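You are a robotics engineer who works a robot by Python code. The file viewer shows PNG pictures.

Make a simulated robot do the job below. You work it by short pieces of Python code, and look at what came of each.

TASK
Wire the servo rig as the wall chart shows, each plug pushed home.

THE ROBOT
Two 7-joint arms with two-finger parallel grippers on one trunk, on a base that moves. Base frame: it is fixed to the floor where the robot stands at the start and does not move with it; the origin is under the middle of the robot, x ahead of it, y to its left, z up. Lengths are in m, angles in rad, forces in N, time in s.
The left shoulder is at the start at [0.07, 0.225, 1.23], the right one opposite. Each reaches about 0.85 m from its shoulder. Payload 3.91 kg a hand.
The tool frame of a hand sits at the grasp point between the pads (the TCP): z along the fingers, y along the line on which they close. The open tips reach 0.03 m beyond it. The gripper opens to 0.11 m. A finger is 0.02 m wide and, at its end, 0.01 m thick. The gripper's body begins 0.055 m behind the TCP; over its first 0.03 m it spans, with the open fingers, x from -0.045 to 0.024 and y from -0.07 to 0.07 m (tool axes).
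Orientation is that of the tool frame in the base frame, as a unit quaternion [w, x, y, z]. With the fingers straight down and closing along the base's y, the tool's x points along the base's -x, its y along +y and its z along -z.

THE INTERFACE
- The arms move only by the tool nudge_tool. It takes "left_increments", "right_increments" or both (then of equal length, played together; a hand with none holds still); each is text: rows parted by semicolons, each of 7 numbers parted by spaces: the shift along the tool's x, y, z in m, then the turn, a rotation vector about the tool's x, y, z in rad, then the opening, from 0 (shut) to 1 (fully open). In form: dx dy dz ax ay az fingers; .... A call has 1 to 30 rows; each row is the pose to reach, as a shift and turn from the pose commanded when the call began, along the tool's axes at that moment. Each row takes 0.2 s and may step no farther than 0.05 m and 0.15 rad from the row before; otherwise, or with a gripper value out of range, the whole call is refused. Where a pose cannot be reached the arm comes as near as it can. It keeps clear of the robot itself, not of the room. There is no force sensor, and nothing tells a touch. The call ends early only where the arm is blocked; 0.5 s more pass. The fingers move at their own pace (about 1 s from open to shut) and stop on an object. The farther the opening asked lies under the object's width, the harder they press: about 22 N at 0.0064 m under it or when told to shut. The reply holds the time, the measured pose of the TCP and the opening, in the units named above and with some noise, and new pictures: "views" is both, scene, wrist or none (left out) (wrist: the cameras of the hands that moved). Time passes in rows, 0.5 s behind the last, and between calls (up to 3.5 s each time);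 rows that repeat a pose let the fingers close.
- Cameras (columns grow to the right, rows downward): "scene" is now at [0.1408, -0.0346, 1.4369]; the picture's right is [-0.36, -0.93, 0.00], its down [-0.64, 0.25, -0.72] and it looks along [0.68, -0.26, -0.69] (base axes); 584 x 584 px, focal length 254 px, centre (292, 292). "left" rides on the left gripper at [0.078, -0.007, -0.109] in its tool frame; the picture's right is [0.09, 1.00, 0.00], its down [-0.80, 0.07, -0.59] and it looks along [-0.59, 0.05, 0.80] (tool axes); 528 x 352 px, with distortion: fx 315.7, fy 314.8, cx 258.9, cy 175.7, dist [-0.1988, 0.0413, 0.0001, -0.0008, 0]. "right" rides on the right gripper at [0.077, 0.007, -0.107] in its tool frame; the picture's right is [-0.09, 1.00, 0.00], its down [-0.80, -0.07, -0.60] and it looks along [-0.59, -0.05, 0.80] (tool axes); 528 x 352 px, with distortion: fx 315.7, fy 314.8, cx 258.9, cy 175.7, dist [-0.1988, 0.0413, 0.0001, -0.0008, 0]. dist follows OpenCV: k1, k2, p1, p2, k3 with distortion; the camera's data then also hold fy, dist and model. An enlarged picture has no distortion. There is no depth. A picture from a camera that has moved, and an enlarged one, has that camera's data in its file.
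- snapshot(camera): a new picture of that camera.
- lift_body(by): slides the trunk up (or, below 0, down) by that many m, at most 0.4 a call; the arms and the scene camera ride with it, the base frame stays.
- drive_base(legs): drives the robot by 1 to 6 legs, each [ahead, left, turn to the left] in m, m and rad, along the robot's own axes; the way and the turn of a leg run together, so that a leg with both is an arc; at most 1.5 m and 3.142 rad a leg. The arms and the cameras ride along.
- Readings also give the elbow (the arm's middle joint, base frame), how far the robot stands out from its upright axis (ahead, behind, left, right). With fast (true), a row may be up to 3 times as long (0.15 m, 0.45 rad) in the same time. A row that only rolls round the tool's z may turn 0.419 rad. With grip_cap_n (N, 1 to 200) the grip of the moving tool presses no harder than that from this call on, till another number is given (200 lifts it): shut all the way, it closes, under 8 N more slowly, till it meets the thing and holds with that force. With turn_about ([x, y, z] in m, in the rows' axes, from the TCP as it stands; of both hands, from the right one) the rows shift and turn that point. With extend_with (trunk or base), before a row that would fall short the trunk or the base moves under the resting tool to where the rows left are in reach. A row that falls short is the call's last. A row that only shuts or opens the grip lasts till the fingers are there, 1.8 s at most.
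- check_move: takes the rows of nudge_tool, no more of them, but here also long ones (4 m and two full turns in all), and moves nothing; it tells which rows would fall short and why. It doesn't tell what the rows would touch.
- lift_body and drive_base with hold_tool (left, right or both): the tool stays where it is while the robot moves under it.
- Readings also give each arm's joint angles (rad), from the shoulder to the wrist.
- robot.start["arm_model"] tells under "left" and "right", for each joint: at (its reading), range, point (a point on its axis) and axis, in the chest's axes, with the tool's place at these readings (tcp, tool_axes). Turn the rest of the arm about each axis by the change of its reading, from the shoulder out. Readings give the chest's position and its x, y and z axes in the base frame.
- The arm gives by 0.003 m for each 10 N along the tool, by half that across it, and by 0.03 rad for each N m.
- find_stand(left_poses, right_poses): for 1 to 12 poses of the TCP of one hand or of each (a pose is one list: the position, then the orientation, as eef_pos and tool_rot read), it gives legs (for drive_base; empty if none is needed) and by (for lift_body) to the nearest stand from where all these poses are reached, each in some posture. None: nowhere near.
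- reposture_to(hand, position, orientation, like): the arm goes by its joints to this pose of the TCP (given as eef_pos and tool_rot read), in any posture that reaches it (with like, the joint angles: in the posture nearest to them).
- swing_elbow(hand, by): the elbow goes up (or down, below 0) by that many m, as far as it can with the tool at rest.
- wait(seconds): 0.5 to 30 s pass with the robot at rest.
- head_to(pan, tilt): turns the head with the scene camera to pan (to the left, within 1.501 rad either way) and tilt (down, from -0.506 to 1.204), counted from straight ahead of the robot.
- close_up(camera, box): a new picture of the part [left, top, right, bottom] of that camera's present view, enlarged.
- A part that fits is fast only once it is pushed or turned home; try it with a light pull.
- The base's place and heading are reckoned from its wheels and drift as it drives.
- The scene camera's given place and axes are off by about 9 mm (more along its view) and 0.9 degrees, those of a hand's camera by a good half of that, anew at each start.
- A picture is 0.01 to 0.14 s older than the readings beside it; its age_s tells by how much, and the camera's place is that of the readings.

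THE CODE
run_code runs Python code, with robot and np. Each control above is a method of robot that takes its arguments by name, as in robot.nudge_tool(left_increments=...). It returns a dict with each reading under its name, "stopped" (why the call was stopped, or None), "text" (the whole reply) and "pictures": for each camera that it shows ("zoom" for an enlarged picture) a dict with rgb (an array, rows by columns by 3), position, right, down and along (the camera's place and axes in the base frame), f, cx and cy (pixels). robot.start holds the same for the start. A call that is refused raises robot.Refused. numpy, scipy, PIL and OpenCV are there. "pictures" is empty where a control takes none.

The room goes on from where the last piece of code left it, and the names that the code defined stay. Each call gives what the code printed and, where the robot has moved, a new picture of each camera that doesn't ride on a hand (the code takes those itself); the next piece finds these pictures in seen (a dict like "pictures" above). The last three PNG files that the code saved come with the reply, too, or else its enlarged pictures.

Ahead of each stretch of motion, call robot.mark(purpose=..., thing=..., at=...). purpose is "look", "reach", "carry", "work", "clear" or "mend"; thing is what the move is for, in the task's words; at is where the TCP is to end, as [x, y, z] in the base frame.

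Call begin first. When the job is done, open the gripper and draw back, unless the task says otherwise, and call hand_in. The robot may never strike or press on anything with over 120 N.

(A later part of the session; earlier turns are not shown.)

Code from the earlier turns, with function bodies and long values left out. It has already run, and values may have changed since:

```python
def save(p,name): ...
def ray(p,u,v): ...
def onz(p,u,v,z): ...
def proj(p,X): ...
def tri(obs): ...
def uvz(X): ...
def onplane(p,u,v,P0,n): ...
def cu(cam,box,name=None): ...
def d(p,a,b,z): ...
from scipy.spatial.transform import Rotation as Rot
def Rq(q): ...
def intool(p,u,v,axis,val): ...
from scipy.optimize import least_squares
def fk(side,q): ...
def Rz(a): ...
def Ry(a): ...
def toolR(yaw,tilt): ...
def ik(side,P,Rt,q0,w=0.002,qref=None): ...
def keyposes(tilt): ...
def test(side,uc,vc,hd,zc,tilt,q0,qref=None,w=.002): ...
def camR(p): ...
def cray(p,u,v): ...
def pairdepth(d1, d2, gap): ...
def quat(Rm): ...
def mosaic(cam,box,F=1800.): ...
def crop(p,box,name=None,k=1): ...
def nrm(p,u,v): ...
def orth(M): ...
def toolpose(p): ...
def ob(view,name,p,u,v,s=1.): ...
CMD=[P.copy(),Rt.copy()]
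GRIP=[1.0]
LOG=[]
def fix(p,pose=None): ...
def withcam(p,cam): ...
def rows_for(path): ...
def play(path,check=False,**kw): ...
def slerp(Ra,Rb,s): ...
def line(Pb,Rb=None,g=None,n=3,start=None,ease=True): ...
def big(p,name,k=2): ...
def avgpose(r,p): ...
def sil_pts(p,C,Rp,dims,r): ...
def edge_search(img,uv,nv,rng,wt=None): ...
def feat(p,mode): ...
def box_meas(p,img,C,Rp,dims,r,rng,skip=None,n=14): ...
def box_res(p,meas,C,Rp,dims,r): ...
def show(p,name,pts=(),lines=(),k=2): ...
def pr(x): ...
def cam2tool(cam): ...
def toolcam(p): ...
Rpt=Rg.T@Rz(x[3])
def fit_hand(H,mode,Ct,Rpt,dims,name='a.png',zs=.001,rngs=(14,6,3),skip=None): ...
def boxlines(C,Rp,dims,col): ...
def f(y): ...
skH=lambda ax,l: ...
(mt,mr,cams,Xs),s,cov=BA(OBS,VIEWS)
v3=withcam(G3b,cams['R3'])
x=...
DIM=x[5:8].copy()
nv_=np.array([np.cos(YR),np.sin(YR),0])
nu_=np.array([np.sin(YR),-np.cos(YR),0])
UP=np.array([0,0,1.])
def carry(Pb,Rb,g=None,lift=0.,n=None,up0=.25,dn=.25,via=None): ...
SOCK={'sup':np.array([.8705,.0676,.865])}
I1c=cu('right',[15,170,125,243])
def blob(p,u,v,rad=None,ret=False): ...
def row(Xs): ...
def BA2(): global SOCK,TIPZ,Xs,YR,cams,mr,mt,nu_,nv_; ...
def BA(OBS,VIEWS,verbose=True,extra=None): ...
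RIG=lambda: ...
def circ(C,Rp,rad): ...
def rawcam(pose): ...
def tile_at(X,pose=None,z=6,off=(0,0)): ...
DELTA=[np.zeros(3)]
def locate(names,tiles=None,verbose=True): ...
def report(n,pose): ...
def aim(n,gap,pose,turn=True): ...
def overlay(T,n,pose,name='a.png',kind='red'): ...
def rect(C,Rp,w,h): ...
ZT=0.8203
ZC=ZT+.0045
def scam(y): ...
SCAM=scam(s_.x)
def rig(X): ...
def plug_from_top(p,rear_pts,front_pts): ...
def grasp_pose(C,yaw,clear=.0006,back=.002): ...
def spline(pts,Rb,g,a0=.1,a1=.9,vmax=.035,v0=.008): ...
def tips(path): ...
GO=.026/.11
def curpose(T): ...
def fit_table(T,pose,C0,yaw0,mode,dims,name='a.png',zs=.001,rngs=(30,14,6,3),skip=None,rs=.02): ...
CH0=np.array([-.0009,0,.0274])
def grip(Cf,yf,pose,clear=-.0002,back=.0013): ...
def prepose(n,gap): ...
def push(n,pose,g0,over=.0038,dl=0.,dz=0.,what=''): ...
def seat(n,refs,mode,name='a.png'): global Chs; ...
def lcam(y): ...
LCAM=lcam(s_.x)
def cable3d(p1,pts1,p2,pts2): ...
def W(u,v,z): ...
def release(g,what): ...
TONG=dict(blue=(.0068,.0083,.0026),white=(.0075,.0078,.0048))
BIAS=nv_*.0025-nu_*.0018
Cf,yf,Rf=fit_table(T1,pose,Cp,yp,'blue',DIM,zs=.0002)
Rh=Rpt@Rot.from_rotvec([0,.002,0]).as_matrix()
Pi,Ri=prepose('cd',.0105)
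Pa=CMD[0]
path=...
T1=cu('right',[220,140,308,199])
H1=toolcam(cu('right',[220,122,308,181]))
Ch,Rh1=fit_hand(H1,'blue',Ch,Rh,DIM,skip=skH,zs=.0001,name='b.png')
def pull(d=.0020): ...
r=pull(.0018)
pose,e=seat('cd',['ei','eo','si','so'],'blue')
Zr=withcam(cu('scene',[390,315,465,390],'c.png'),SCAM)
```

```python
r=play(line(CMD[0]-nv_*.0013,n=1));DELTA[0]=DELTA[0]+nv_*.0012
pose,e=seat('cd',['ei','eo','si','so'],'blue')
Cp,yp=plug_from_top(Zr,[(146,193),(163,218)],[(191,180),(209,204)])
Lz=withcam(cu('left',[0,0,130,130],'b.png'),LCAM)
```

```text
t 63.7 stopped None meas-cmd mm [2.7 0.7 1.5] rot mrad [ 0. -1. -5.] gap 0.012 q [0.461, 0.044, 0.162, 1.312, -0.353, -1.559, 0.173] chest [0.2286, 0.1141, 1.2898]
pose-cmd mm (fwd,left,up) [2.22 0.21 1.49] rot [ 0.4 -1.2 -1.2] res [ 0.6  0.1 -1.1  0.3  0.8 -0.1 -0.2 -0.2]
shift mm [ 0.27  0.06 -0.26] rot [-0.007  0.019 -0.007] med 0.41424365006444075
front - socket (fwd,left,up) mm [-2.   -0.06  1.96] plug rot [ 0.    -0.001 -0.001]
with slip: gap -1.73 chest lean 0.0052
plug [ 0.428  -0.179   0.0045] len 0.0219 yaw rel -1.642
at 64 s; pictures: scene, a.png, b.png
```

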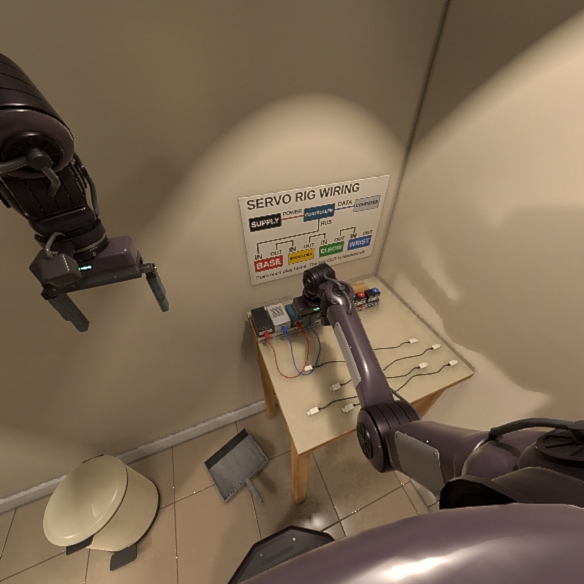

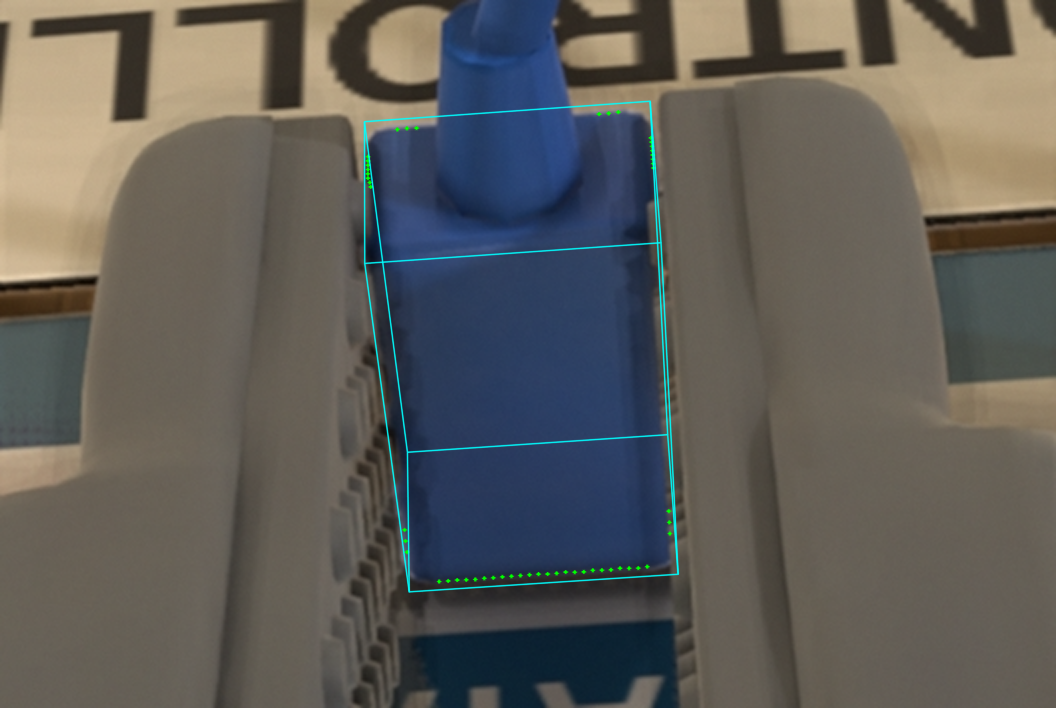

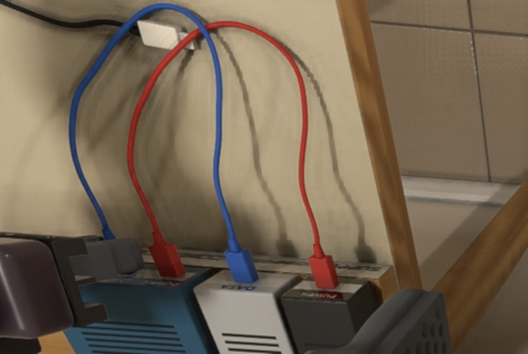

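```python
def curpose(T):
    tpP,tRP=toolpose(T);rr=LOG[-1][2]
    return (CMD[0]+tpP+np.array(rr['right_eef_pos']))/3,slerp(CMD[1],slerp(tRP,Rq(rr['right_tool_rot']),.5),.6)
def leave_to(Cp,yp,what,nxt,g0=.020,back=0.,high=.036,h2=.06,a1=.93,hov=.020,go=GO):
    Pg,Rg=grasp_pose(Cp,yp);dirb=-np.array([np.cos(yp),np.sin(yp),0]);Ph=Pg+UP*hov+dirb*back
    P0_=CMD[0]+nv_*(DELTA[0]@nv_);dv=Ph-P0_;dv[2]=0;L_=np.linalg.norm(dv);dv/=L_
    rel=[(P0_,CMD[1],0.),(P0_,CMD[1],g0/.11)]
    sv=list(CMD);CMD[0]=P0_
    path=spline([P0_,P0_+UP*.024-nv_*.001,P0_+UP*high-nv_*.02+dv*.015,Ph+UP*h2-dv*min(.05,L_*.25)+dirb*back,Ph+UP*.02+dirb*back,Ph],Rg,go,a0=.03/(L_+.08),a1=a1)
    path[0]=(path[0][0],path[0][1],g0/.11)
    CMD[0]=sv[0];tips(path[:3]+path[-4:]);ck=play(rel+path,check=True)['text'];print(len(path),ck);assert ck.startswith('every row')
    robot.mark(purpose='clear',thing=what,at=[float(v) for v in P0_]);r=play(rel)
    robot.mark(purpose='reach',thing=nxt,at=[float(v) for v in Pg]);r=play(path,views='wrist');save(r['pictures']['right'],'c.png');DELTA[0]=np.zeros(3)
    return r
Cp=Cp+BIAS
r=leave_to(Cp,yp,'blue plug in CONTROLLER DATA','first bus cable, right plug')
T1=tile_at(Cp);pose=curpose(T1)
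Cf,yf,Rf=fit_table(T1,pose,Cp,yp,'rgb',DIM,zs=.0003)
Zq=withcam(cu('scene',[250,295,320,365],'b.png'),SCAM)
```

```text
[ 0.1389 -0.0153  0.0543] yaw 0.00
[ 0.1492 -0.0265  0.0693] yaw -0.02
[ 0.1751 -0.0451  0.0757] yaw -0.15
[ 0.3845 -0.1547  0.0636] yaw -1.49
[ 0.4097 -0.1685  0.0494] yaw -1.62
[ 0.4221 -0.1752  0.0333] yaw -1.64
[ 0.4242 -0.1764  0.0226] yaw -1.64
16 every row is in reach
t 64.5 stopped None meas-cmd mm [-0.5 -0.   2. ] rot mrad [ 0. -1. -5.] gap 0.0201 q [0.464, 0.044, 0.162, 1.307, -0.353, -1.555, 0.171] chest [0.2276, 0.1154, 1.2895]
t 68.4 stopped None meas-cmd mm [ 0.1  1.9 -1.5] rot mrad [-0.  3.  1.] gap 0.026 q [0.248, 0.344, 0.449, 1.346, 0.094, -1.627, 1.011] chest [0.2266, 0.1131, 1.2895]
table fit shift mm [0.4  2.02 4.38] rot [ 0.     0.031 -0.031] med px 0.26
at 68 s; pictures: scene, c.png, a.png, b.png
```

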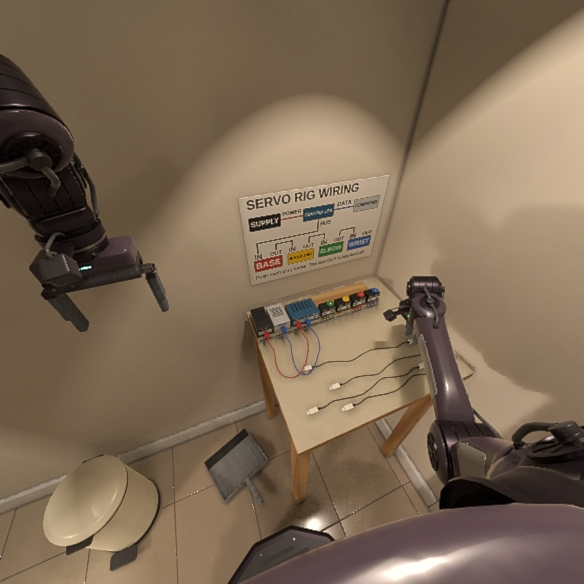

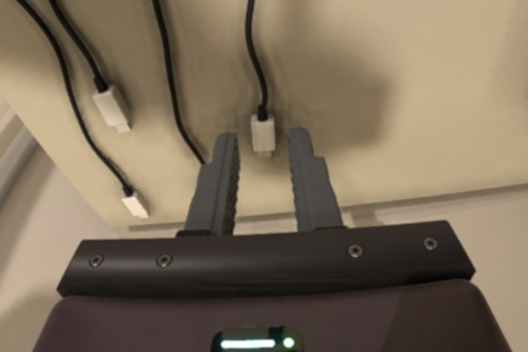

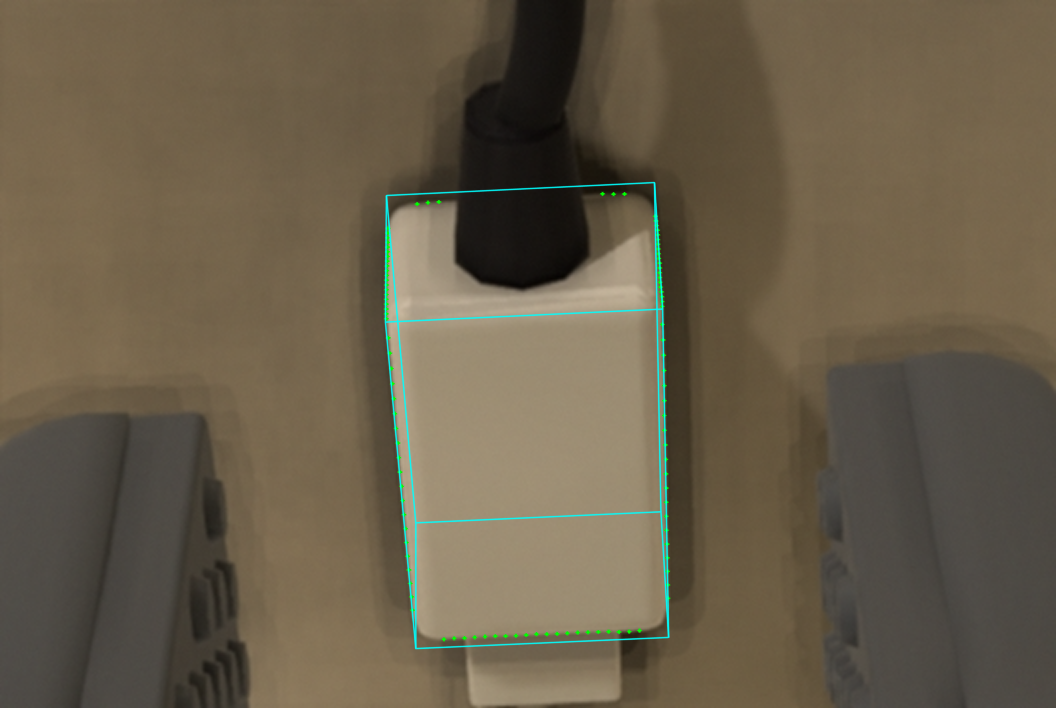

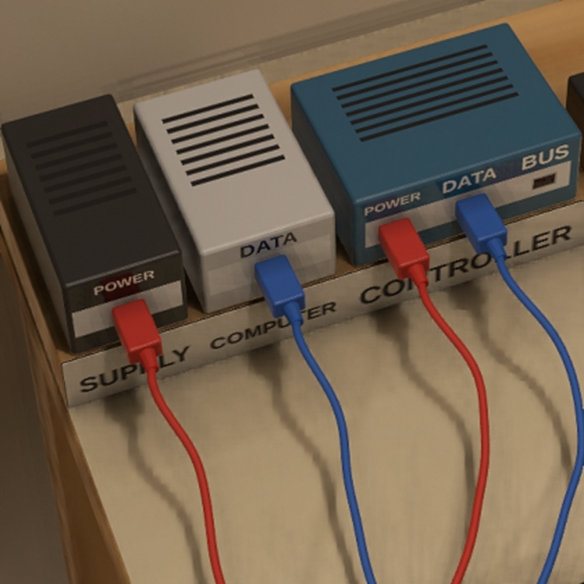

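```python
def fit_dims(V,C0,yaw0,mode,H=.009,r=.001):
    im=feat(V,mode);y=np.r_[0,0,0,DIM[0],DIM[1]];skip=lambda ax,l:ax==1 and l[0]<0 and abs(l[1])<.0038
    g=lambda y:(np.r_[C0[:2]+y[:2],ZT+H/2],Rz(yaw0+y[2]),np.r_[y[3:5],H])
    for rng in(30,14,6,3):
        m=box_meas(V,im,*g(y),r,rng,skip,n=20)
        s_=least_squares(lambda y:box_res(V,m,*g(y),r),y,x_scale=.001,loss='soft_l1',f_scale=.5);y=s_.x
    print(mode,(y*1000).round(2),np.median(np.abs(s_.fun)).round(2));return g(y),m
fit_dims(v3,x[:3],x[3],'red');fit_dims(v3,x[:3],x[3],'rgb')
V=fix(T1,pose);(Cf,Rf,DW),m=fit_dims(V,Cp,yf,'rgb');yf=np.arctan2(Rf[1,0],Rf[0,0])
T2=fix(tile_at(Cp,off=(0,10)),pose)
ft=Cf+Rf[:,0]*DW[0]/2
show(T2,'a.png',[],boxlines(Cf,Rf,DW,(0,255,255))+[(rect(ft+Rf[:,0]*.0075,Rf,.0078,.0046),(255,0,0))])
o_=fix(I1c,cam2tool(cams['I1']));pp=np.array([onplane(o_,*q,SOCK['cb'],nv_) for q in [(141/2,294/2),(238/2,287/2),(209/2,335/2),(112/2,342/2)]]);print((pp-SOCK['cb'])@np.c_[nu_,UP]*1000)
```

```text
red [-0.05  0.08  3.63 21.29 12.64] 0.42
rgb [ 0.04  0.03 -1.05 21.53 13.  ] 0.11
rgb [ 0.21 -1.69  0.49 21.71 13.03] 0.13
[[ 4.6014 -2.5971]
 [-4.4334 -2.6569]
 [-4.619   2.5393]
 [ 4.2612  2.6112]]
at 68 s; pictures: a.png
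```

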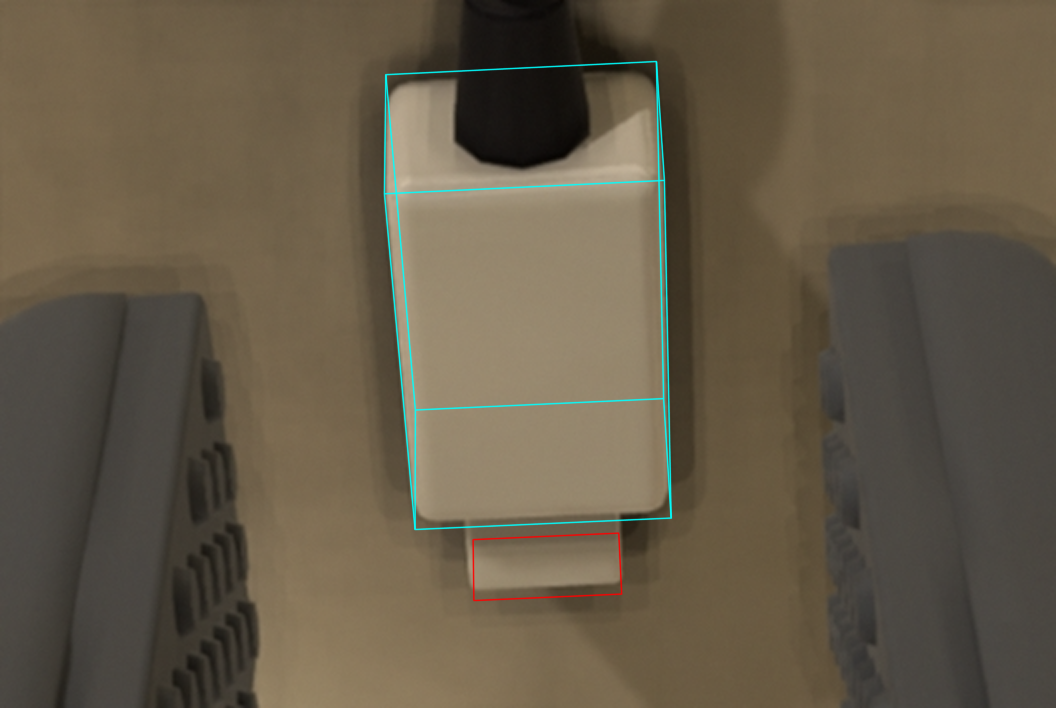

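```python
DIM=np.array([.0216,.013,.009]);TONG['white']=(.007,.008,.0042)
Cf,yf,Rf=fit_table(T1,pose,Cf,yf,'rgb',DIM,zs=.002,rngs=(10,6,3,2),rs=.005)
def grip(Cf,yf,pose,clear=-.0008,back=.0013):
    Pg,Rg=grasp_pose(Cf,yf,clear=clear,back=back);Pg=Pg+UP*np.clip(Cf[2]-ZC,-.0015,.0015)
    Pc=CMD[0]+(Pg-pose[0]);print('cmd tip z over table mm',((Pc+Rg@[.0097,0,.03])[2]-ZT)*1000)
    path=line(Pc,Rg,n=3);path+=[(Pc,Rg,GRIP[0]),(Pc,Rg,0.)]
    return play(path)
r=grip(Cf,yf,pose)
H1=toolcam(cu('right',[220,122,308,181]))
Ch,Rh=fit_hand(H1,'rgb',CH0,Rpt,DIM,skip=skH,zs=.003,rngs=(12,6,3,2));print(Ch)
big(H1,'b.png');
```

```text
table fit shift mm [0.04 0.28 0.34] rot [-0.    -0.001 -0.   ] med px 0.12
cmd tip z over table mm 0.8892084665912403
t 70.2 stopped None meas-cmd mm [-0.1  1.9 -1.2] rot mrad [ 3. -1. -7.] gap 0.0119 q [0.255, 0.344, 0.447, 1.285, 0.113, -1.576, 1.03] chest [0.2265, 0.113, 1.2895]
shift mm [ 0.19  0.09 -0.51] rot [-0.    -0.008  0.008] med 0.15838947687929286
[-0.001   0.0001  0.0279]
at 70 s; pictures: scene, a.png, b.png
```

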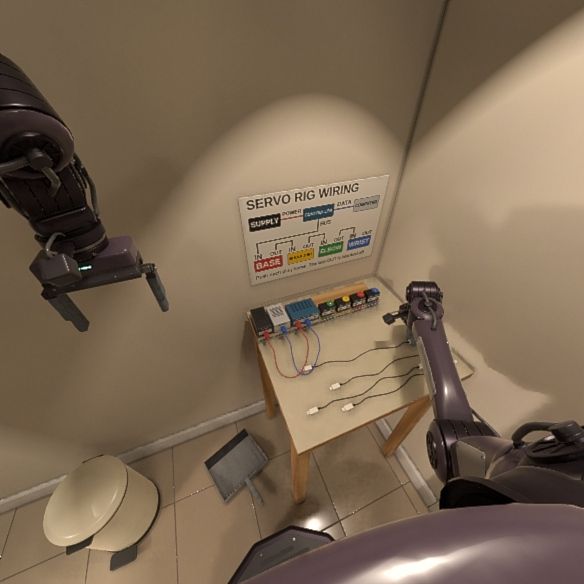

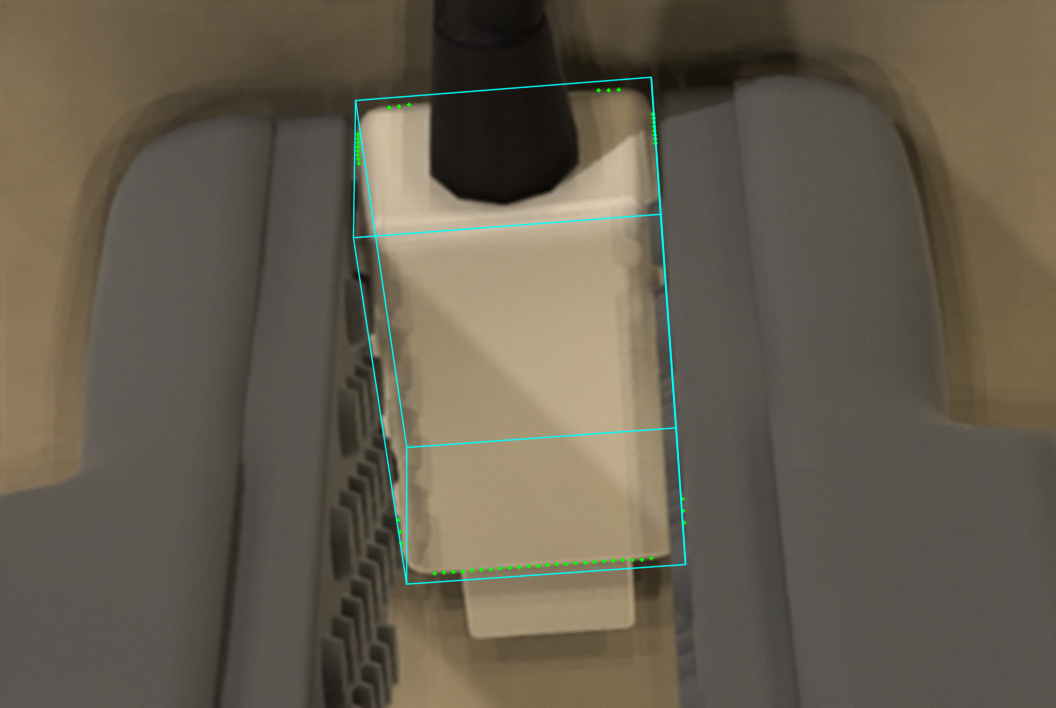

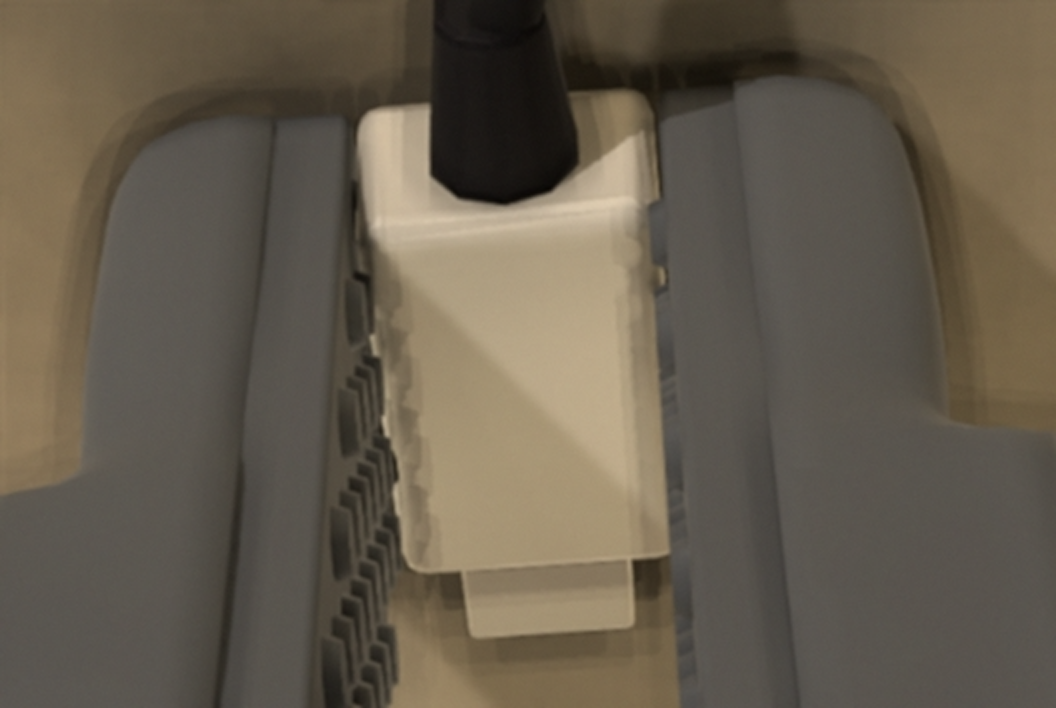

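```python
def tong_pts(tg,n=8):
    tl,tw,th=tg;x0=DIM[0]/2;out=[]
    for sg in(-1,1):
        for t in np.linspace(.52,.88,n): out.append((np.array([x0+tl*t,sg*tw/2,th/2]),np.array([1.,0,0]),np.array([0,sg,0.])))
    for t in np.linspace(-.8,.8,12): out.append((np.array([x0+tl,t*tw/2,th/2]),np.array([0,1.,0]),np.array([1.,0,0])))
    return out
def tong_meas(p,img,C,Rp,tg,rng):
    out=[]
    for loc,tv_,nn in tong_pts(tg):
        uv,uv2,uv3=proj(p,[C+Rp@loc,C+Rp@(loc+tv_*1e-4),C+Rp@(loc+nn*1e-4)])
        tv=(uv2-uv)/np.linalg.norm(uv2-uv);nv=np.array([tv[1],-tv[0]]);nv*=np.sign(nv@(uv3-uv))
        dlt,gm=edge_search(img,uv,nv,rng);out.append((uv+dlt*nv,nv,gm))
    return out
def tong_res(p,m,C,Rp,tg):
    uv=proj(p,[C+Rp@l[0] for l in tong_pts(tg)]);return np.array([(u-k[0])@k[1] for u,k in zip(uv,m)])
Ct_,yt_,Rt_=fit_table(T2,toolpose(T2) if False else pose,Cf,yf,'rgb',DIM,zs=.002,rngs=(6,3,2),rs=.005)
V=fix(T2,pose);im=feat(V,'rgb');tg=np.array([.007,.008,.0042])
for rng in(5,3,2):
    m=tong_meas(V,im,Ct_,Rt_,tg,rng);s_=least_squares(lambda y:tong_res(V,m,Ct_,Rt_,[y[0],y[1],.0042]),tg[:2],x_scale=.001,loss='soft_l1',f_scale=.3);tg[:2]=s_.x
print(tg*1000,s_.fun.round(1));show(V,'b.png',[(k[0],(255,0,0)) for k in m]);TG=tg.copy()
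skW=lambda ax,l:(ax==1 and l[0]<0 and abs(l[1])<.0038) or ax==0 or (ax==2 and l[2]>-.001)
def fit_white(H,C0,R0,name='a.png',zs=.001,rngs=(8,5,3,2),ps=.02,tongue=True):
    im=feat(H,'rgb');y=np.zeros(6);g=lambda y:(C0+R0@y[:3],R0@Rot.from_rotvec(y[3:]).as_matrix())
    for rng in rngs:
        m=box_meas(H,im,*g(y),DIM,.001,rng,skW,n=24);m2=tong_meas(H,im,*g(y),TG,rng)
        s_=least_squares(lambda y:np.r_[box_res(H,m,*g(y),DIM,.001),tong_res(H,m2,*g(y),TG)*(1 if tongue else 0),y[2]/zs,y[3:]/np.array([.01,ps,.02])],y,x_scale=.001,loss='soft_l1',f_scale=.5);y=s_.x
    print('hand shift mm',(y[:3]*1000).round(2),'rot',y[3:].round(3),'med %.2f'%np.median(np.abs(s_.fun)))
    C_,R_=g(y);show(H,name,[(k[4],(0,255,0)) for k in m]+[(k[0],(255,0,0)) for k in m2]);return C_,R_
Ch,Rh=fit_white(H1,CH0,Rpt,zs=.003);print(Ch)
```

```text
table fit shift mm [-0.04 -0.01  0.04] rot [-0.001 -0.001 -0.001] med px 0.10
[6.8177 8.0211 4.2   ] [-0.2 -0.1  0.2  0.1  0.  -0.   0.   0.4 -0.5 -0.3 -0.2 -0.   0.   0.1  0.1  0.1 -0.3 -0.  -0.  -0.  -0.   0.2 -0.  -0.1 -0.1  0.2  0.   0. ]
hand shift mm [ 0.07  0.05 -0.37] rot [-0.002 -0.002  0.004] med 0.15
[-0.0009  0.0001  0.0278]
at 70 s; pictures: b.png, a.png
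```

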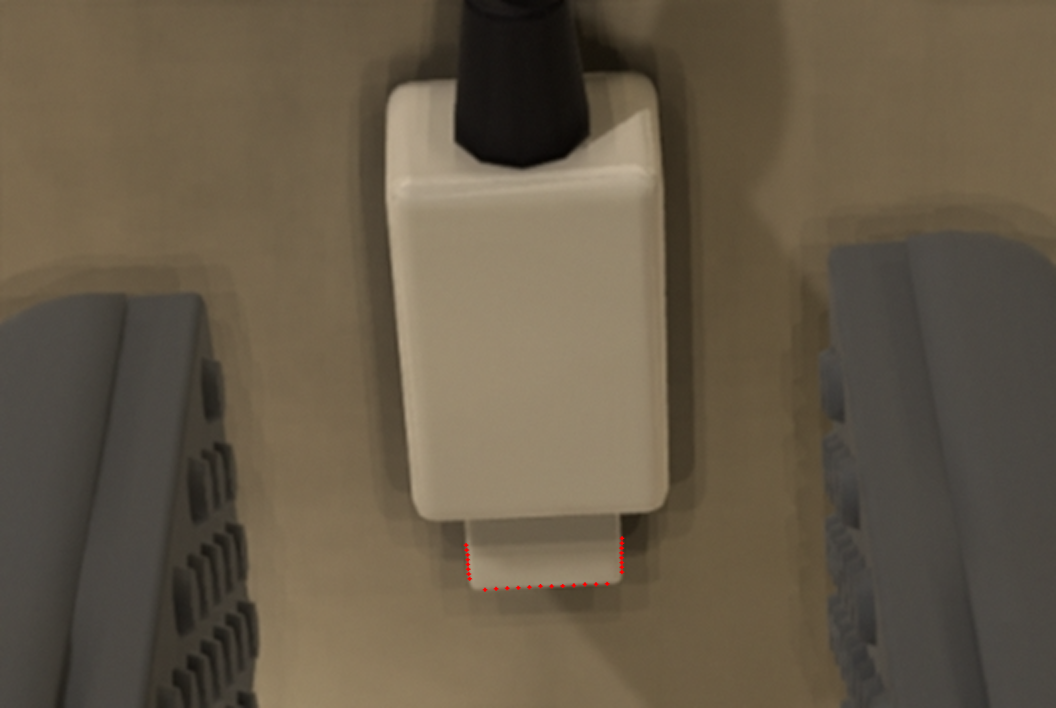

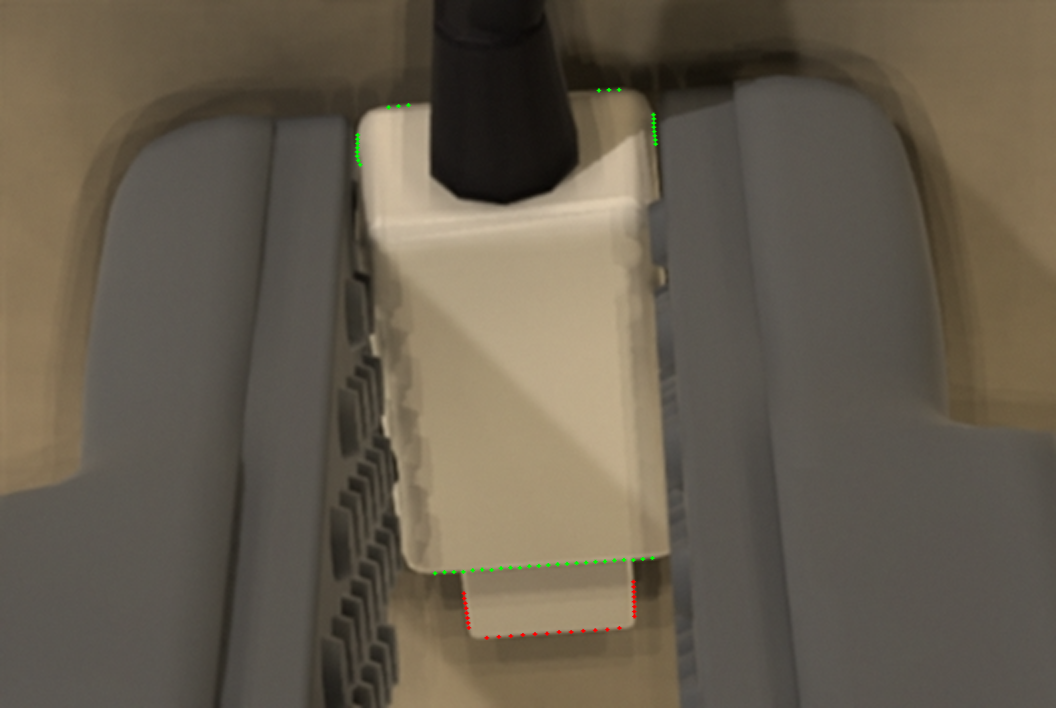

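```python
Rh=Rpt@Rot.from_rotvec([0,.002,0]).as_matrix()
Pi,Ri=prepose('wi',.0105)
Pa=CMD[0];off=-Ri[:,2]*.03
path=spline([Pa,Pa+UP*.05,W(.424,-.13,.135)+off,W(.426,-.055,.15)+off,W(.40,-.04,.075)+off,Pi-nv_*.012+UP*.003,Pi],Ri,0.,a0=.07,a1=.56)
tips(path);print(play(path,check=True)['text'])
cor=np.array([[-.045,.07,-.055],[-.045,-.07,-.055],[.024,-.07,-.055],[-.045,-.07,-.11],[.11,0,-.11]])
print('max u of the hand',max(rig(Pp+Rp@c)[0] for Pp,Rp,g in path for c in cor))
Vr=fix(robot.snapshot(camera='right')['pictures']['right'],curpose(H1) if False else None)
save(Vr,'c.png')
```

```text
[ 0.4275 -0.1762  0.0144] yaw -1.67
[ 0.4277 -0.1738  0.0329] yaw -1.61
[ 0.4278 -0.17    0.0473] yaw -1.47
[ 0.4279 -0.1657  0.0592] yaw -1.34
[ 0.4279 -0.1611  0.0697] yaw -1.21
[ 0.4278 -0.1562  0.0794] yaw -1.07
[ 0.4276 -0.1508  0.0885] yaw -0.94
[ 0.4274 -0.145   0.0972] yaw -0.80
[ 0.4271 -0.1386  0.1055] yaw -0.67
[ 0.4267 -0.1316  0.1135] yaw -0.53
[ 0.4263 -0.1236  0.1212] yaw -0.40
[ 0.4258 -0.1142  0.1285] yaw -0.27
[ 0.4252 -0.1025  0.1351] yaw -0.13
[ 0.4241 -0.0861  0.1397] yaw 0.00
[ 0.4183 -0.0569  0.1271] yaw 0.00
[ 0.4072 -0.0447  0.0975] yaw 0.00
[ 0.3941 -0.038   0.0672] yaw 0.00
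[ 0.3852 -0.0305  0.0489] yaw 0.00
[ 0.3831 -0.0217  0.0431] yaw 0.00
every row is in reach
max u of the hand 0.501
at 70 s; pictures: scene, c.png
```

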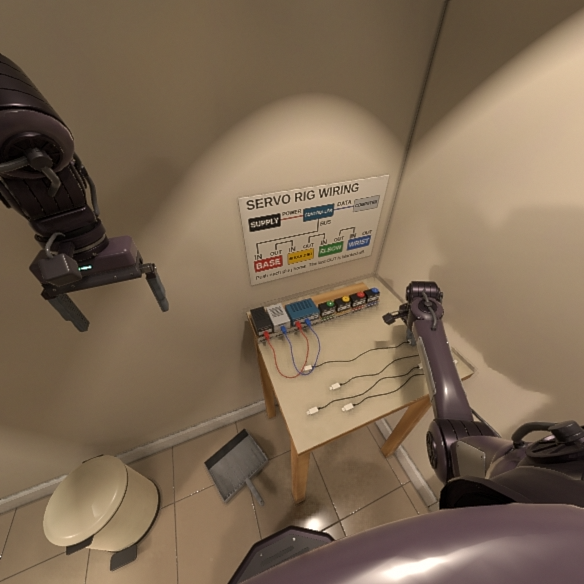

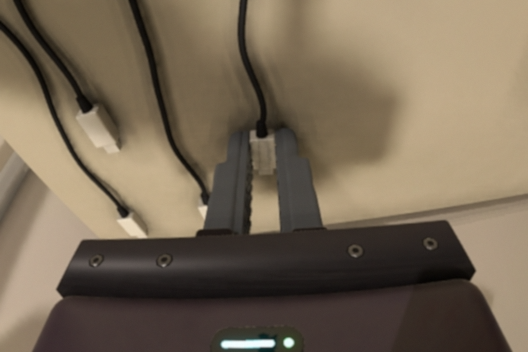

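```python
robot.mark(purpose='carry',thing='bus plug to the WRIST IN socket',at=[float(v) for v in Pi])
r=play(path,views='wrist');save(r['pictures']['right'],'c.png')
DELTA[0]=np.zeros(3)
def look_pre(n,refs):
    global Ch,Rh
    T1=cu('right',[220,134,308,193]);pose=locate(refs,[T1])
    H1=toolcam(cu('right',[220,122,308,181]));Ch,Rh=fit_white(H1,Ch,Rh,zs=.0002,name='b.png')
    report(n,pose);tip=pose[0]+pose[1]@(Ch+Rh[:,0]*(DIM[0]/2+TG[0]));print('TIP - socket',((tip-SOCK[n])@RIG()*1000).round(2));overlay(T1,n,pose,kind='white');return pose
pose=look_pre('wi',['wi','bi','so','si','eo','ei'])
```

```text
t 77.0 stopped None meas-cmd mm [ 3.5 -1.9 -1.1] rot mrad [-0.  1. -1.] gap 0.0119 q [1.204, 0.654, -0.909, 0.215, -1.166, -0.342, 0.892] chest [0.2283, 0.113, 1.2866]
   wi [ 33.1 -12.4] area mm2 21.5
   bi [ 27.3 -17.9] area mm2 48.4
   so [ 29.3 -16.9] area mm2 49.0
   si [ 29.2 -15.9] area mm2 48.9
   eo [ 31.2 -15.6] area mm2 48.1
  out of view ei [530.6254 159.1556]
pose-cmd mm (fwd,left,up) [ 2.71 -2.16 -0.32] rot [ 0.6 -0.1 -1.9] res [-0.1  0.2 -0.5 -0.3  0.9 -0.2 -0.4  0.4]
hand shift mm [-0.12 -0.07  0.22] rot [-0.001 -0.004 -0.003] med 0.15
front - socket (fwd,left,up) mm [-7.91 -2.28 -0.06] plug rot [-0.    -0.004 -0.005]
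TIP - socket [-1.09 -2.31 -0.03]
at 77 s; pictures: scene, c.png, b.png, a.png
```

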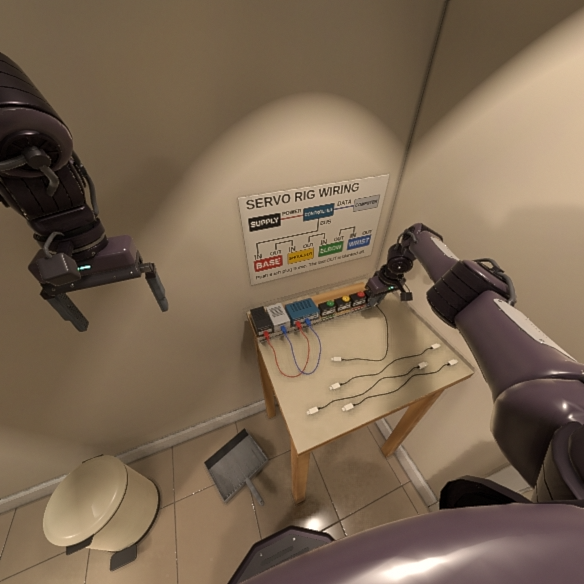

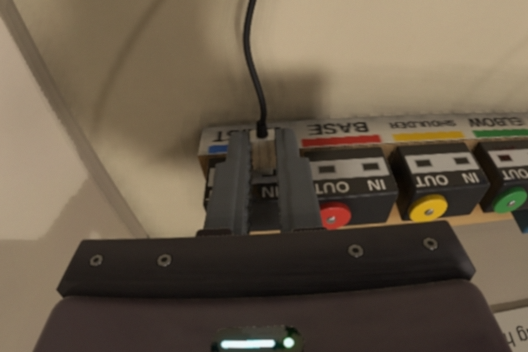

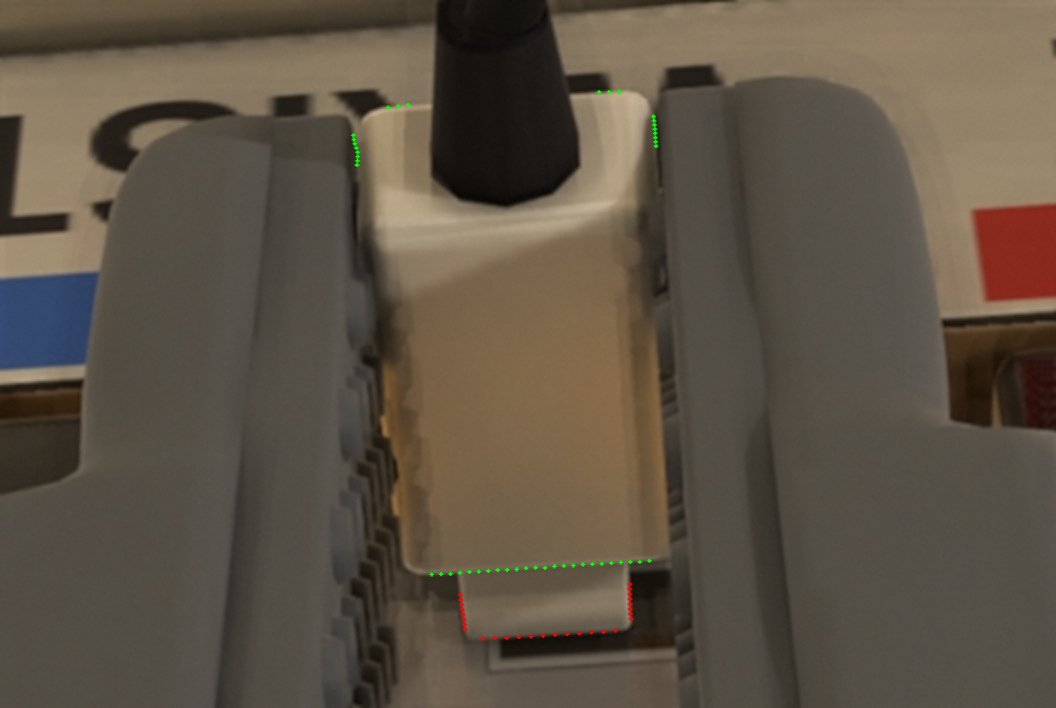

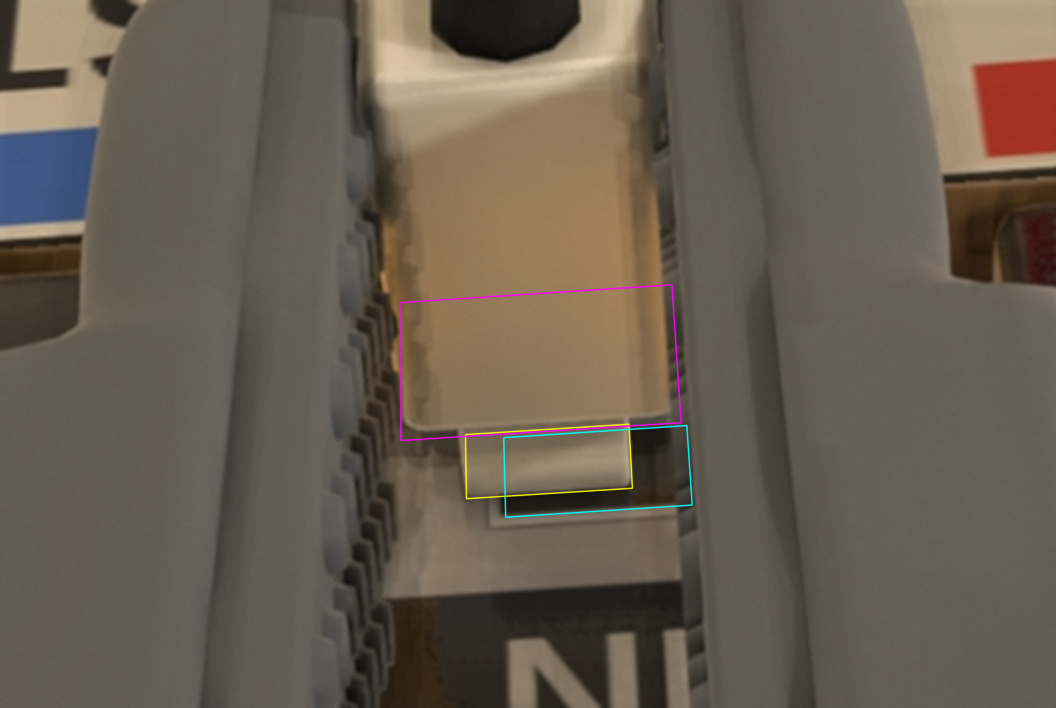

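```python
print(r['text'])
print('elbow',rig(r['right_elbow']))
Pa_,Ra_=aim('wi',.009,pose,turn=False)
print(play([(Pa_,Ra_,0.)]+[(Pa_+nv_*s,Ra_,0.) for s in(.003,.006,.009,.013)],check=True)['text'])
Cc=np.array(r['chest position']);Rc=np.array(r['chest axes']).T
for q0 in (r['right_joint angles'],[.6,.3,.4,1,-.2,-1.4,-.3]):
    q,e=ik('right',Rc.T@(Pa_+nv_*.013-Cc),Rc.T@Ra_,q0);print(q.round(2),e,rig(Rc@fk('right',q)[2][3]+Cc))
```

```text
time: 77.0
left_eef_pos: [0.7033, 0.2984, 1.1998]
left_tool_rot: [-0.001, -0.069, 0.998, 0.001]
left_finger_gap: 0.1101
left_joint angles: [2.272, 0.41, -1.993, 1.581, -1.466, 0.628, 2.635]
left_elbow: [0.4636, 0.4797, 1.4613]
right_eef_pos: [0.9048, -0.3191, 0.8917]
right_tool_rot: [0.105, -0.076, 0.992, 0.008]
right_finger_gap: 0.0119
right_joint angles: [1.204, 0.654, -0.909, 0.215, -1.166, -0.342, 0.892]
right_elbow: [0.581, -0.2371, 1.2099]
right joints allow a turn about the tool's z of: [5.934, -4.887]
trunk travel left (down, up): [-0.785, 0.155]
robot x, y, heading: [0.2254, 0.115, 0.138]
stands out: [0.649, 0.265, 0.402, 0.605]
chest position: [0.2283, 0.113, 1.2866]
chest axes: [[0.9905, 0.1372, -0.0045], [-0.1372, 0.9905, 0.0016], [0.0046, -0.0009, 1.0]]
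head pan, tilt: [-0.37, 0.756]
elbow [ 0.2549 -0.3323  0.3896]
every row is in reach
[ 1.23  0.59 -0.58  0.05 -1.05 -0.61  0.61] 0.0002035392314735262 [ 0.2408 -0.3215  0.3955]
[ 0.76  0.36  0.47  0.76 -0.23 -1.39 -0.37] 1.7192401542741376e-05 [ 0.1965 -0.3639  0.276 ]
at 77 s; pictures: scene
```

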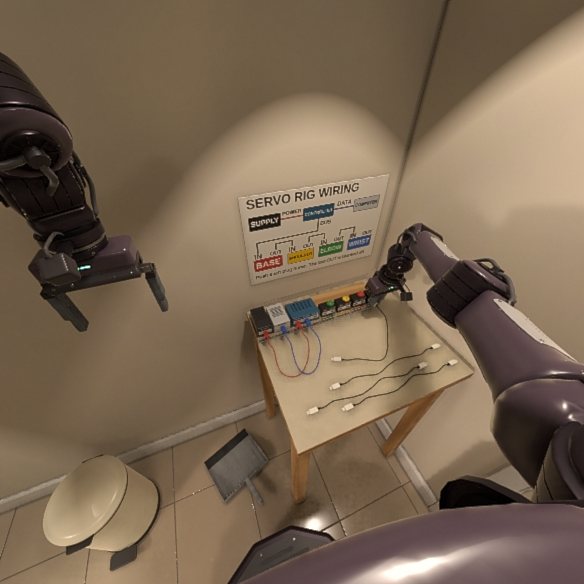

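```python
robot.mark(purpose='mend',thing='elbow down again before pushing the plug into WRIST IN',at=[float(v) for v in CMD[0]-nv_*.006])
r=play(line(CMD[0]-nv_*.006,n=2))
r=robot.swing_elbow(hand='right',by=-0.13);print(r['text']);LOG.append((CMD[0].copy(),CMD[1].copy(),r))
print((np.array(r['right_eef_pos'])-CMD[0])@RIG()*1000,rig(r['right_elbow']))
DELTA[0]=(np.array(r['right_eef_pos'])-CMD[0])*.7
pose=look_pre('wi',['wi','bi','so','si','eo'])
```

```text
t 77.9 stopped None meas-cmd mm [ 4.2 -1.3 -0.8] rot mrad [-0.  3. -1.] gap 0.0119 q [1.152, 0.716, -0.902, 0.353, -1.19, -0.342, 0.967] chest [0.2287, 0.1133, 1.2866]
time: 80.5
left_eef_pos: [0.7043, 0.2981, 1.1992]
left_tool_rot: [-0.001, -0.069, 0.998, 0.001]
left_finger_gap: 0.1101
left_joint angles: [2.269, 0.41, -1.993, 1.58, -1.464, 0.627, 2.637]
left_elbow: [0.4646, 0.4784, 1.4687]
right_eef_pos: [0.8966, -0.3192, 0.8936]
right_tool_rot: [0.105, -0.076, 0.992, 0.008]
right_finger_gap: 0.0119
right_joint angles: [0.681, 0.351, 0.518, 0.867, -0.347, -1.435, -0.286]
right_elbow: [0.5224, -0.1859, 1.0843]
trunk travel left (down, up): [-0.785, 0.155]
robot x, y, heading: [0.2254, 0.115, 0.138]
stands out: [0.641, 0.265, 0.402, 0.578]
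chest position: [0.2283, 0.1131, 1.2885]
chest axes: [[0.9905, 0.1371, -0.0046], [-0.1371, 0.9906, 0.0012], [0.0047, -0.0005, 1.0]]
head pan, tilt: [-0.37, 0.756]
[ 1.0638 -1.238   0.8438] [ 0.1953 -0.3824  0.264 ]
   wi [24.1 -6.3] area mm2 97.9
   bi [ 6.5 -6.6] area mm2 47.9
   so [ 6.  -6.2] area mm2 48.0
   si [ 5.1 -6.3] area mm2 47.8
   eo [ 5.8 -6.5] area mm2 47.4
pose-cmd mm (fwd,left,up) [ 1.06 -1.51  0.99] rot [ 0.8  0.  -2.2] res [-0.6  0.3 -0.1 -0.5  1.3 -0.2 -0.7  0.4]
hand shift mm [-0.05 -0.02  0.19] rot [-0.001  0.005  0.003] med 0.15
front - socket (fwd,left,up) mm [-15.61  -1.62   1.4 ] plug rot [-0.001  0.001 -0.002]
TIP - socket [-8.79 -1.63  1.39]
at 80 s; pictures: scene, b.png, a.png
```

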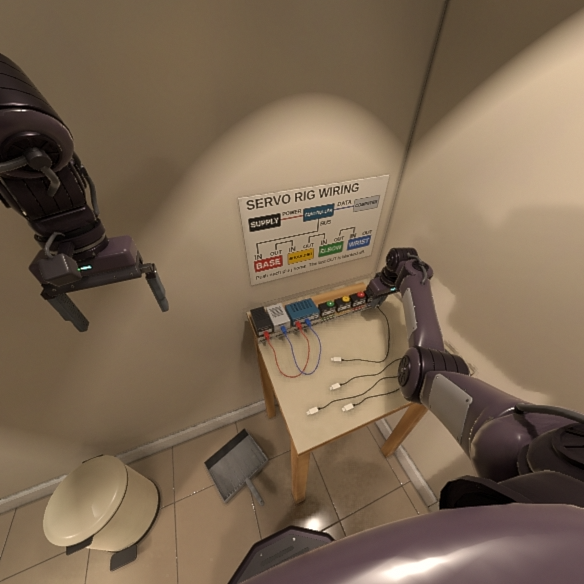

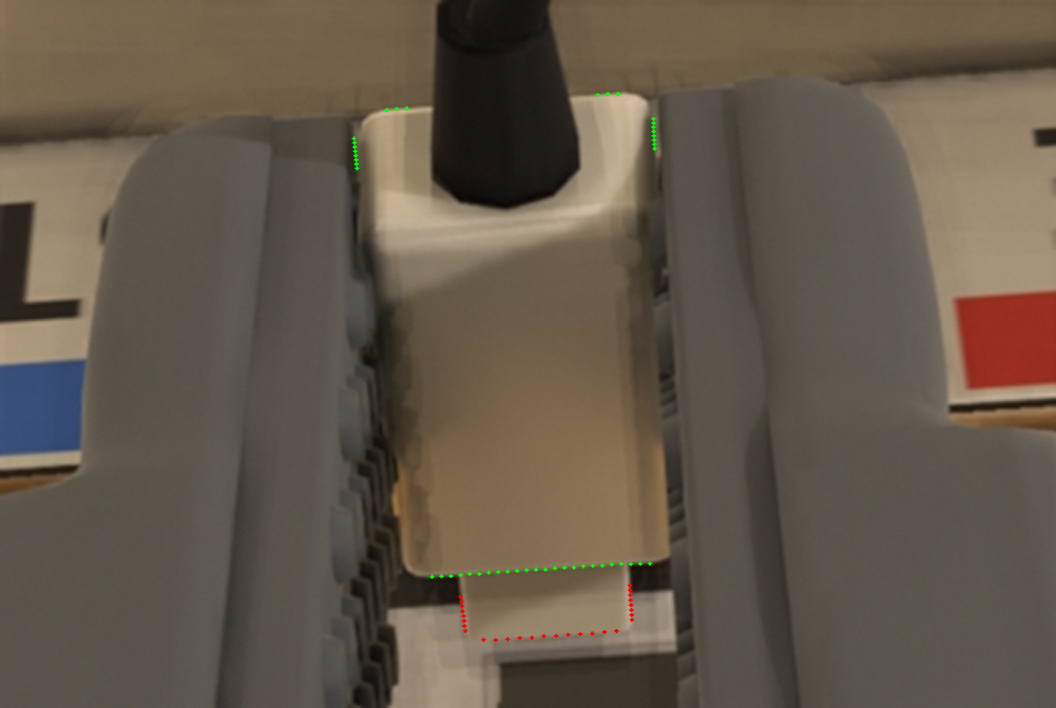

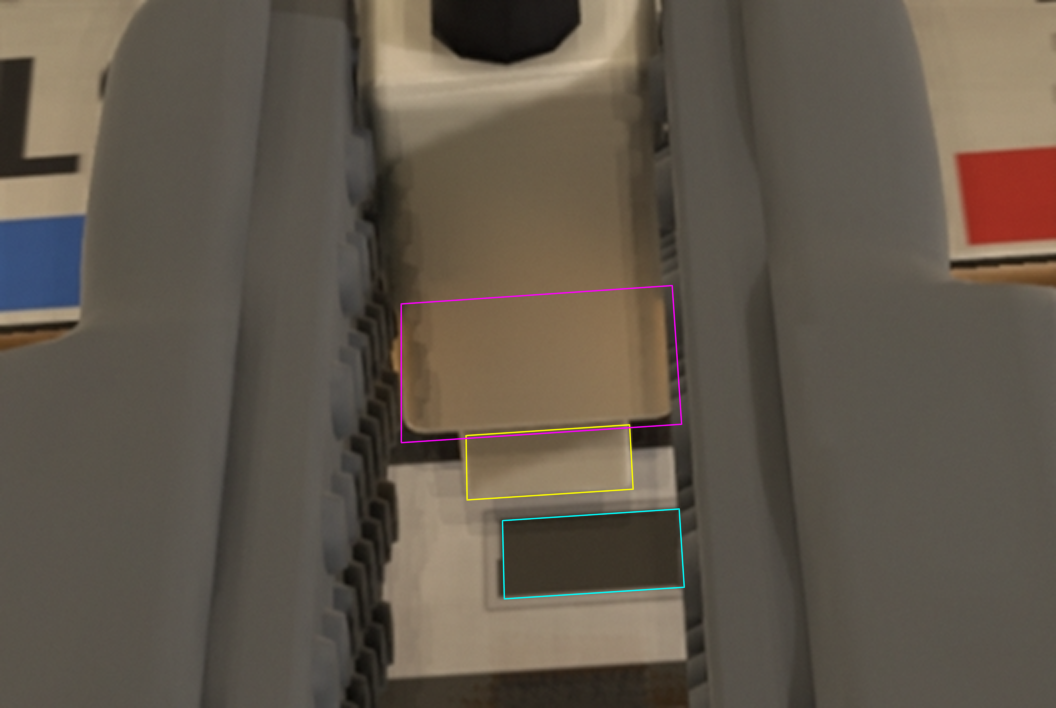

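```python
skW0=skW
skW1=lambda ax,l:(ax==1 and l[0]<0 and abs(l[1])<.0038) or ax==0 or ax==2
def look_pre(n,refs):
    global Ch,Rh,skW
    T1=cu('right',[220,134,308,193]);pose=locate(refs,[T1])
    skW=skW1;H1=toolcam(cu('right',[220,122,308,181]));Ch,Rh=fit_white(H1,ChG,RhG,zs=.00003,name='b.png',rngs=(5,3,2));skW=skW0
    report(n,pose);tip=pose[0]+pose[1]@(Ch+Rh[:,0]*(DIM[0]/2+TG[0]));print('TIP - socket',((tip-SOCK[n])@RIG()*1000).round(2));overlay(T1,n,pose,kind='white');return pose
ChG=np.array([-.0009,0,.0277]);RhG=Rpt.copy()
pose=look_pre('wi',['bi','so','si','eo'])
Pn,Rn=aim('wi',.0085,pose,turn=False)
robot.mark(purpose='carry',thing='bus plug to the WRIST IN socket',at=[float(v) for v in Pn])
r=play(line(Pn,Rn,n=3))
pose=look_pre('wi',['bi','so','si','eo'])
```

```text
bi [ 1.  -1.4] area mm2 48.0
   so [ 0.7 -1.7] area mm2 48.0
   si [ 0.4 -1.9] area mm2 48.0
   eo [ 1.3 -2.5] area mm2 47.4
pose-cmd mm (fwd,left,up) [ 1.03 -1.55  1.04] rot [ 0.7  0.  -2.1] res [-0.7  0.2  0.  -0.3  1.2 -0.2 -0.7  0.4]
hand shift mm [ 0.16 -0.04  0.  ] rot [ 0.    -0.001  0.001] med 0.27
front - socket (fwd,left,up) mm [-15.32  -1.65   1.14] plug rot [ 0.001 -0.003 -0.001]
TIP - socket [-8.5  -1.66  1.16]
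t 82.1 stopped None meas-cmd mm [-0.5 -1.1  0.5] rot mrad [-0.  1. -1.] gap 0.0119 q [0.696, 0.356, 0.501, 0.841, -0.34, -1.422, -0.281] chest [0.2283, 0.1131, 1.2885]
   bi [-8.5  9.5] area mm2 47.6
   so [-9.8  8.1] area mm2 47.5
   si [-10.4   7.2] area mm2 47.5
   eo [-10.2   6.1] area mm2 47.2
pose-cmd mm (fwd,left,up) [-0.37 -0.85  0.93] rot [ 1.   0.3 -1.4] res [-0.8 -0.2  0.2  0.2  1.3 -0.4 -0.7  0.4]
hand shift mm [ 0.15 -0.02  0.  ] rot [-0.001 -0.005 -0.002] med 0.11
front - socket (fwd,left,up) mm [-9.91  0.71 -0.07] plug rot [ 0.    -0.007 -0.003]
TIP - socket [-3.09  0.69 -0.03]
at 82 s; pictures: scene, b.png, a.png
```

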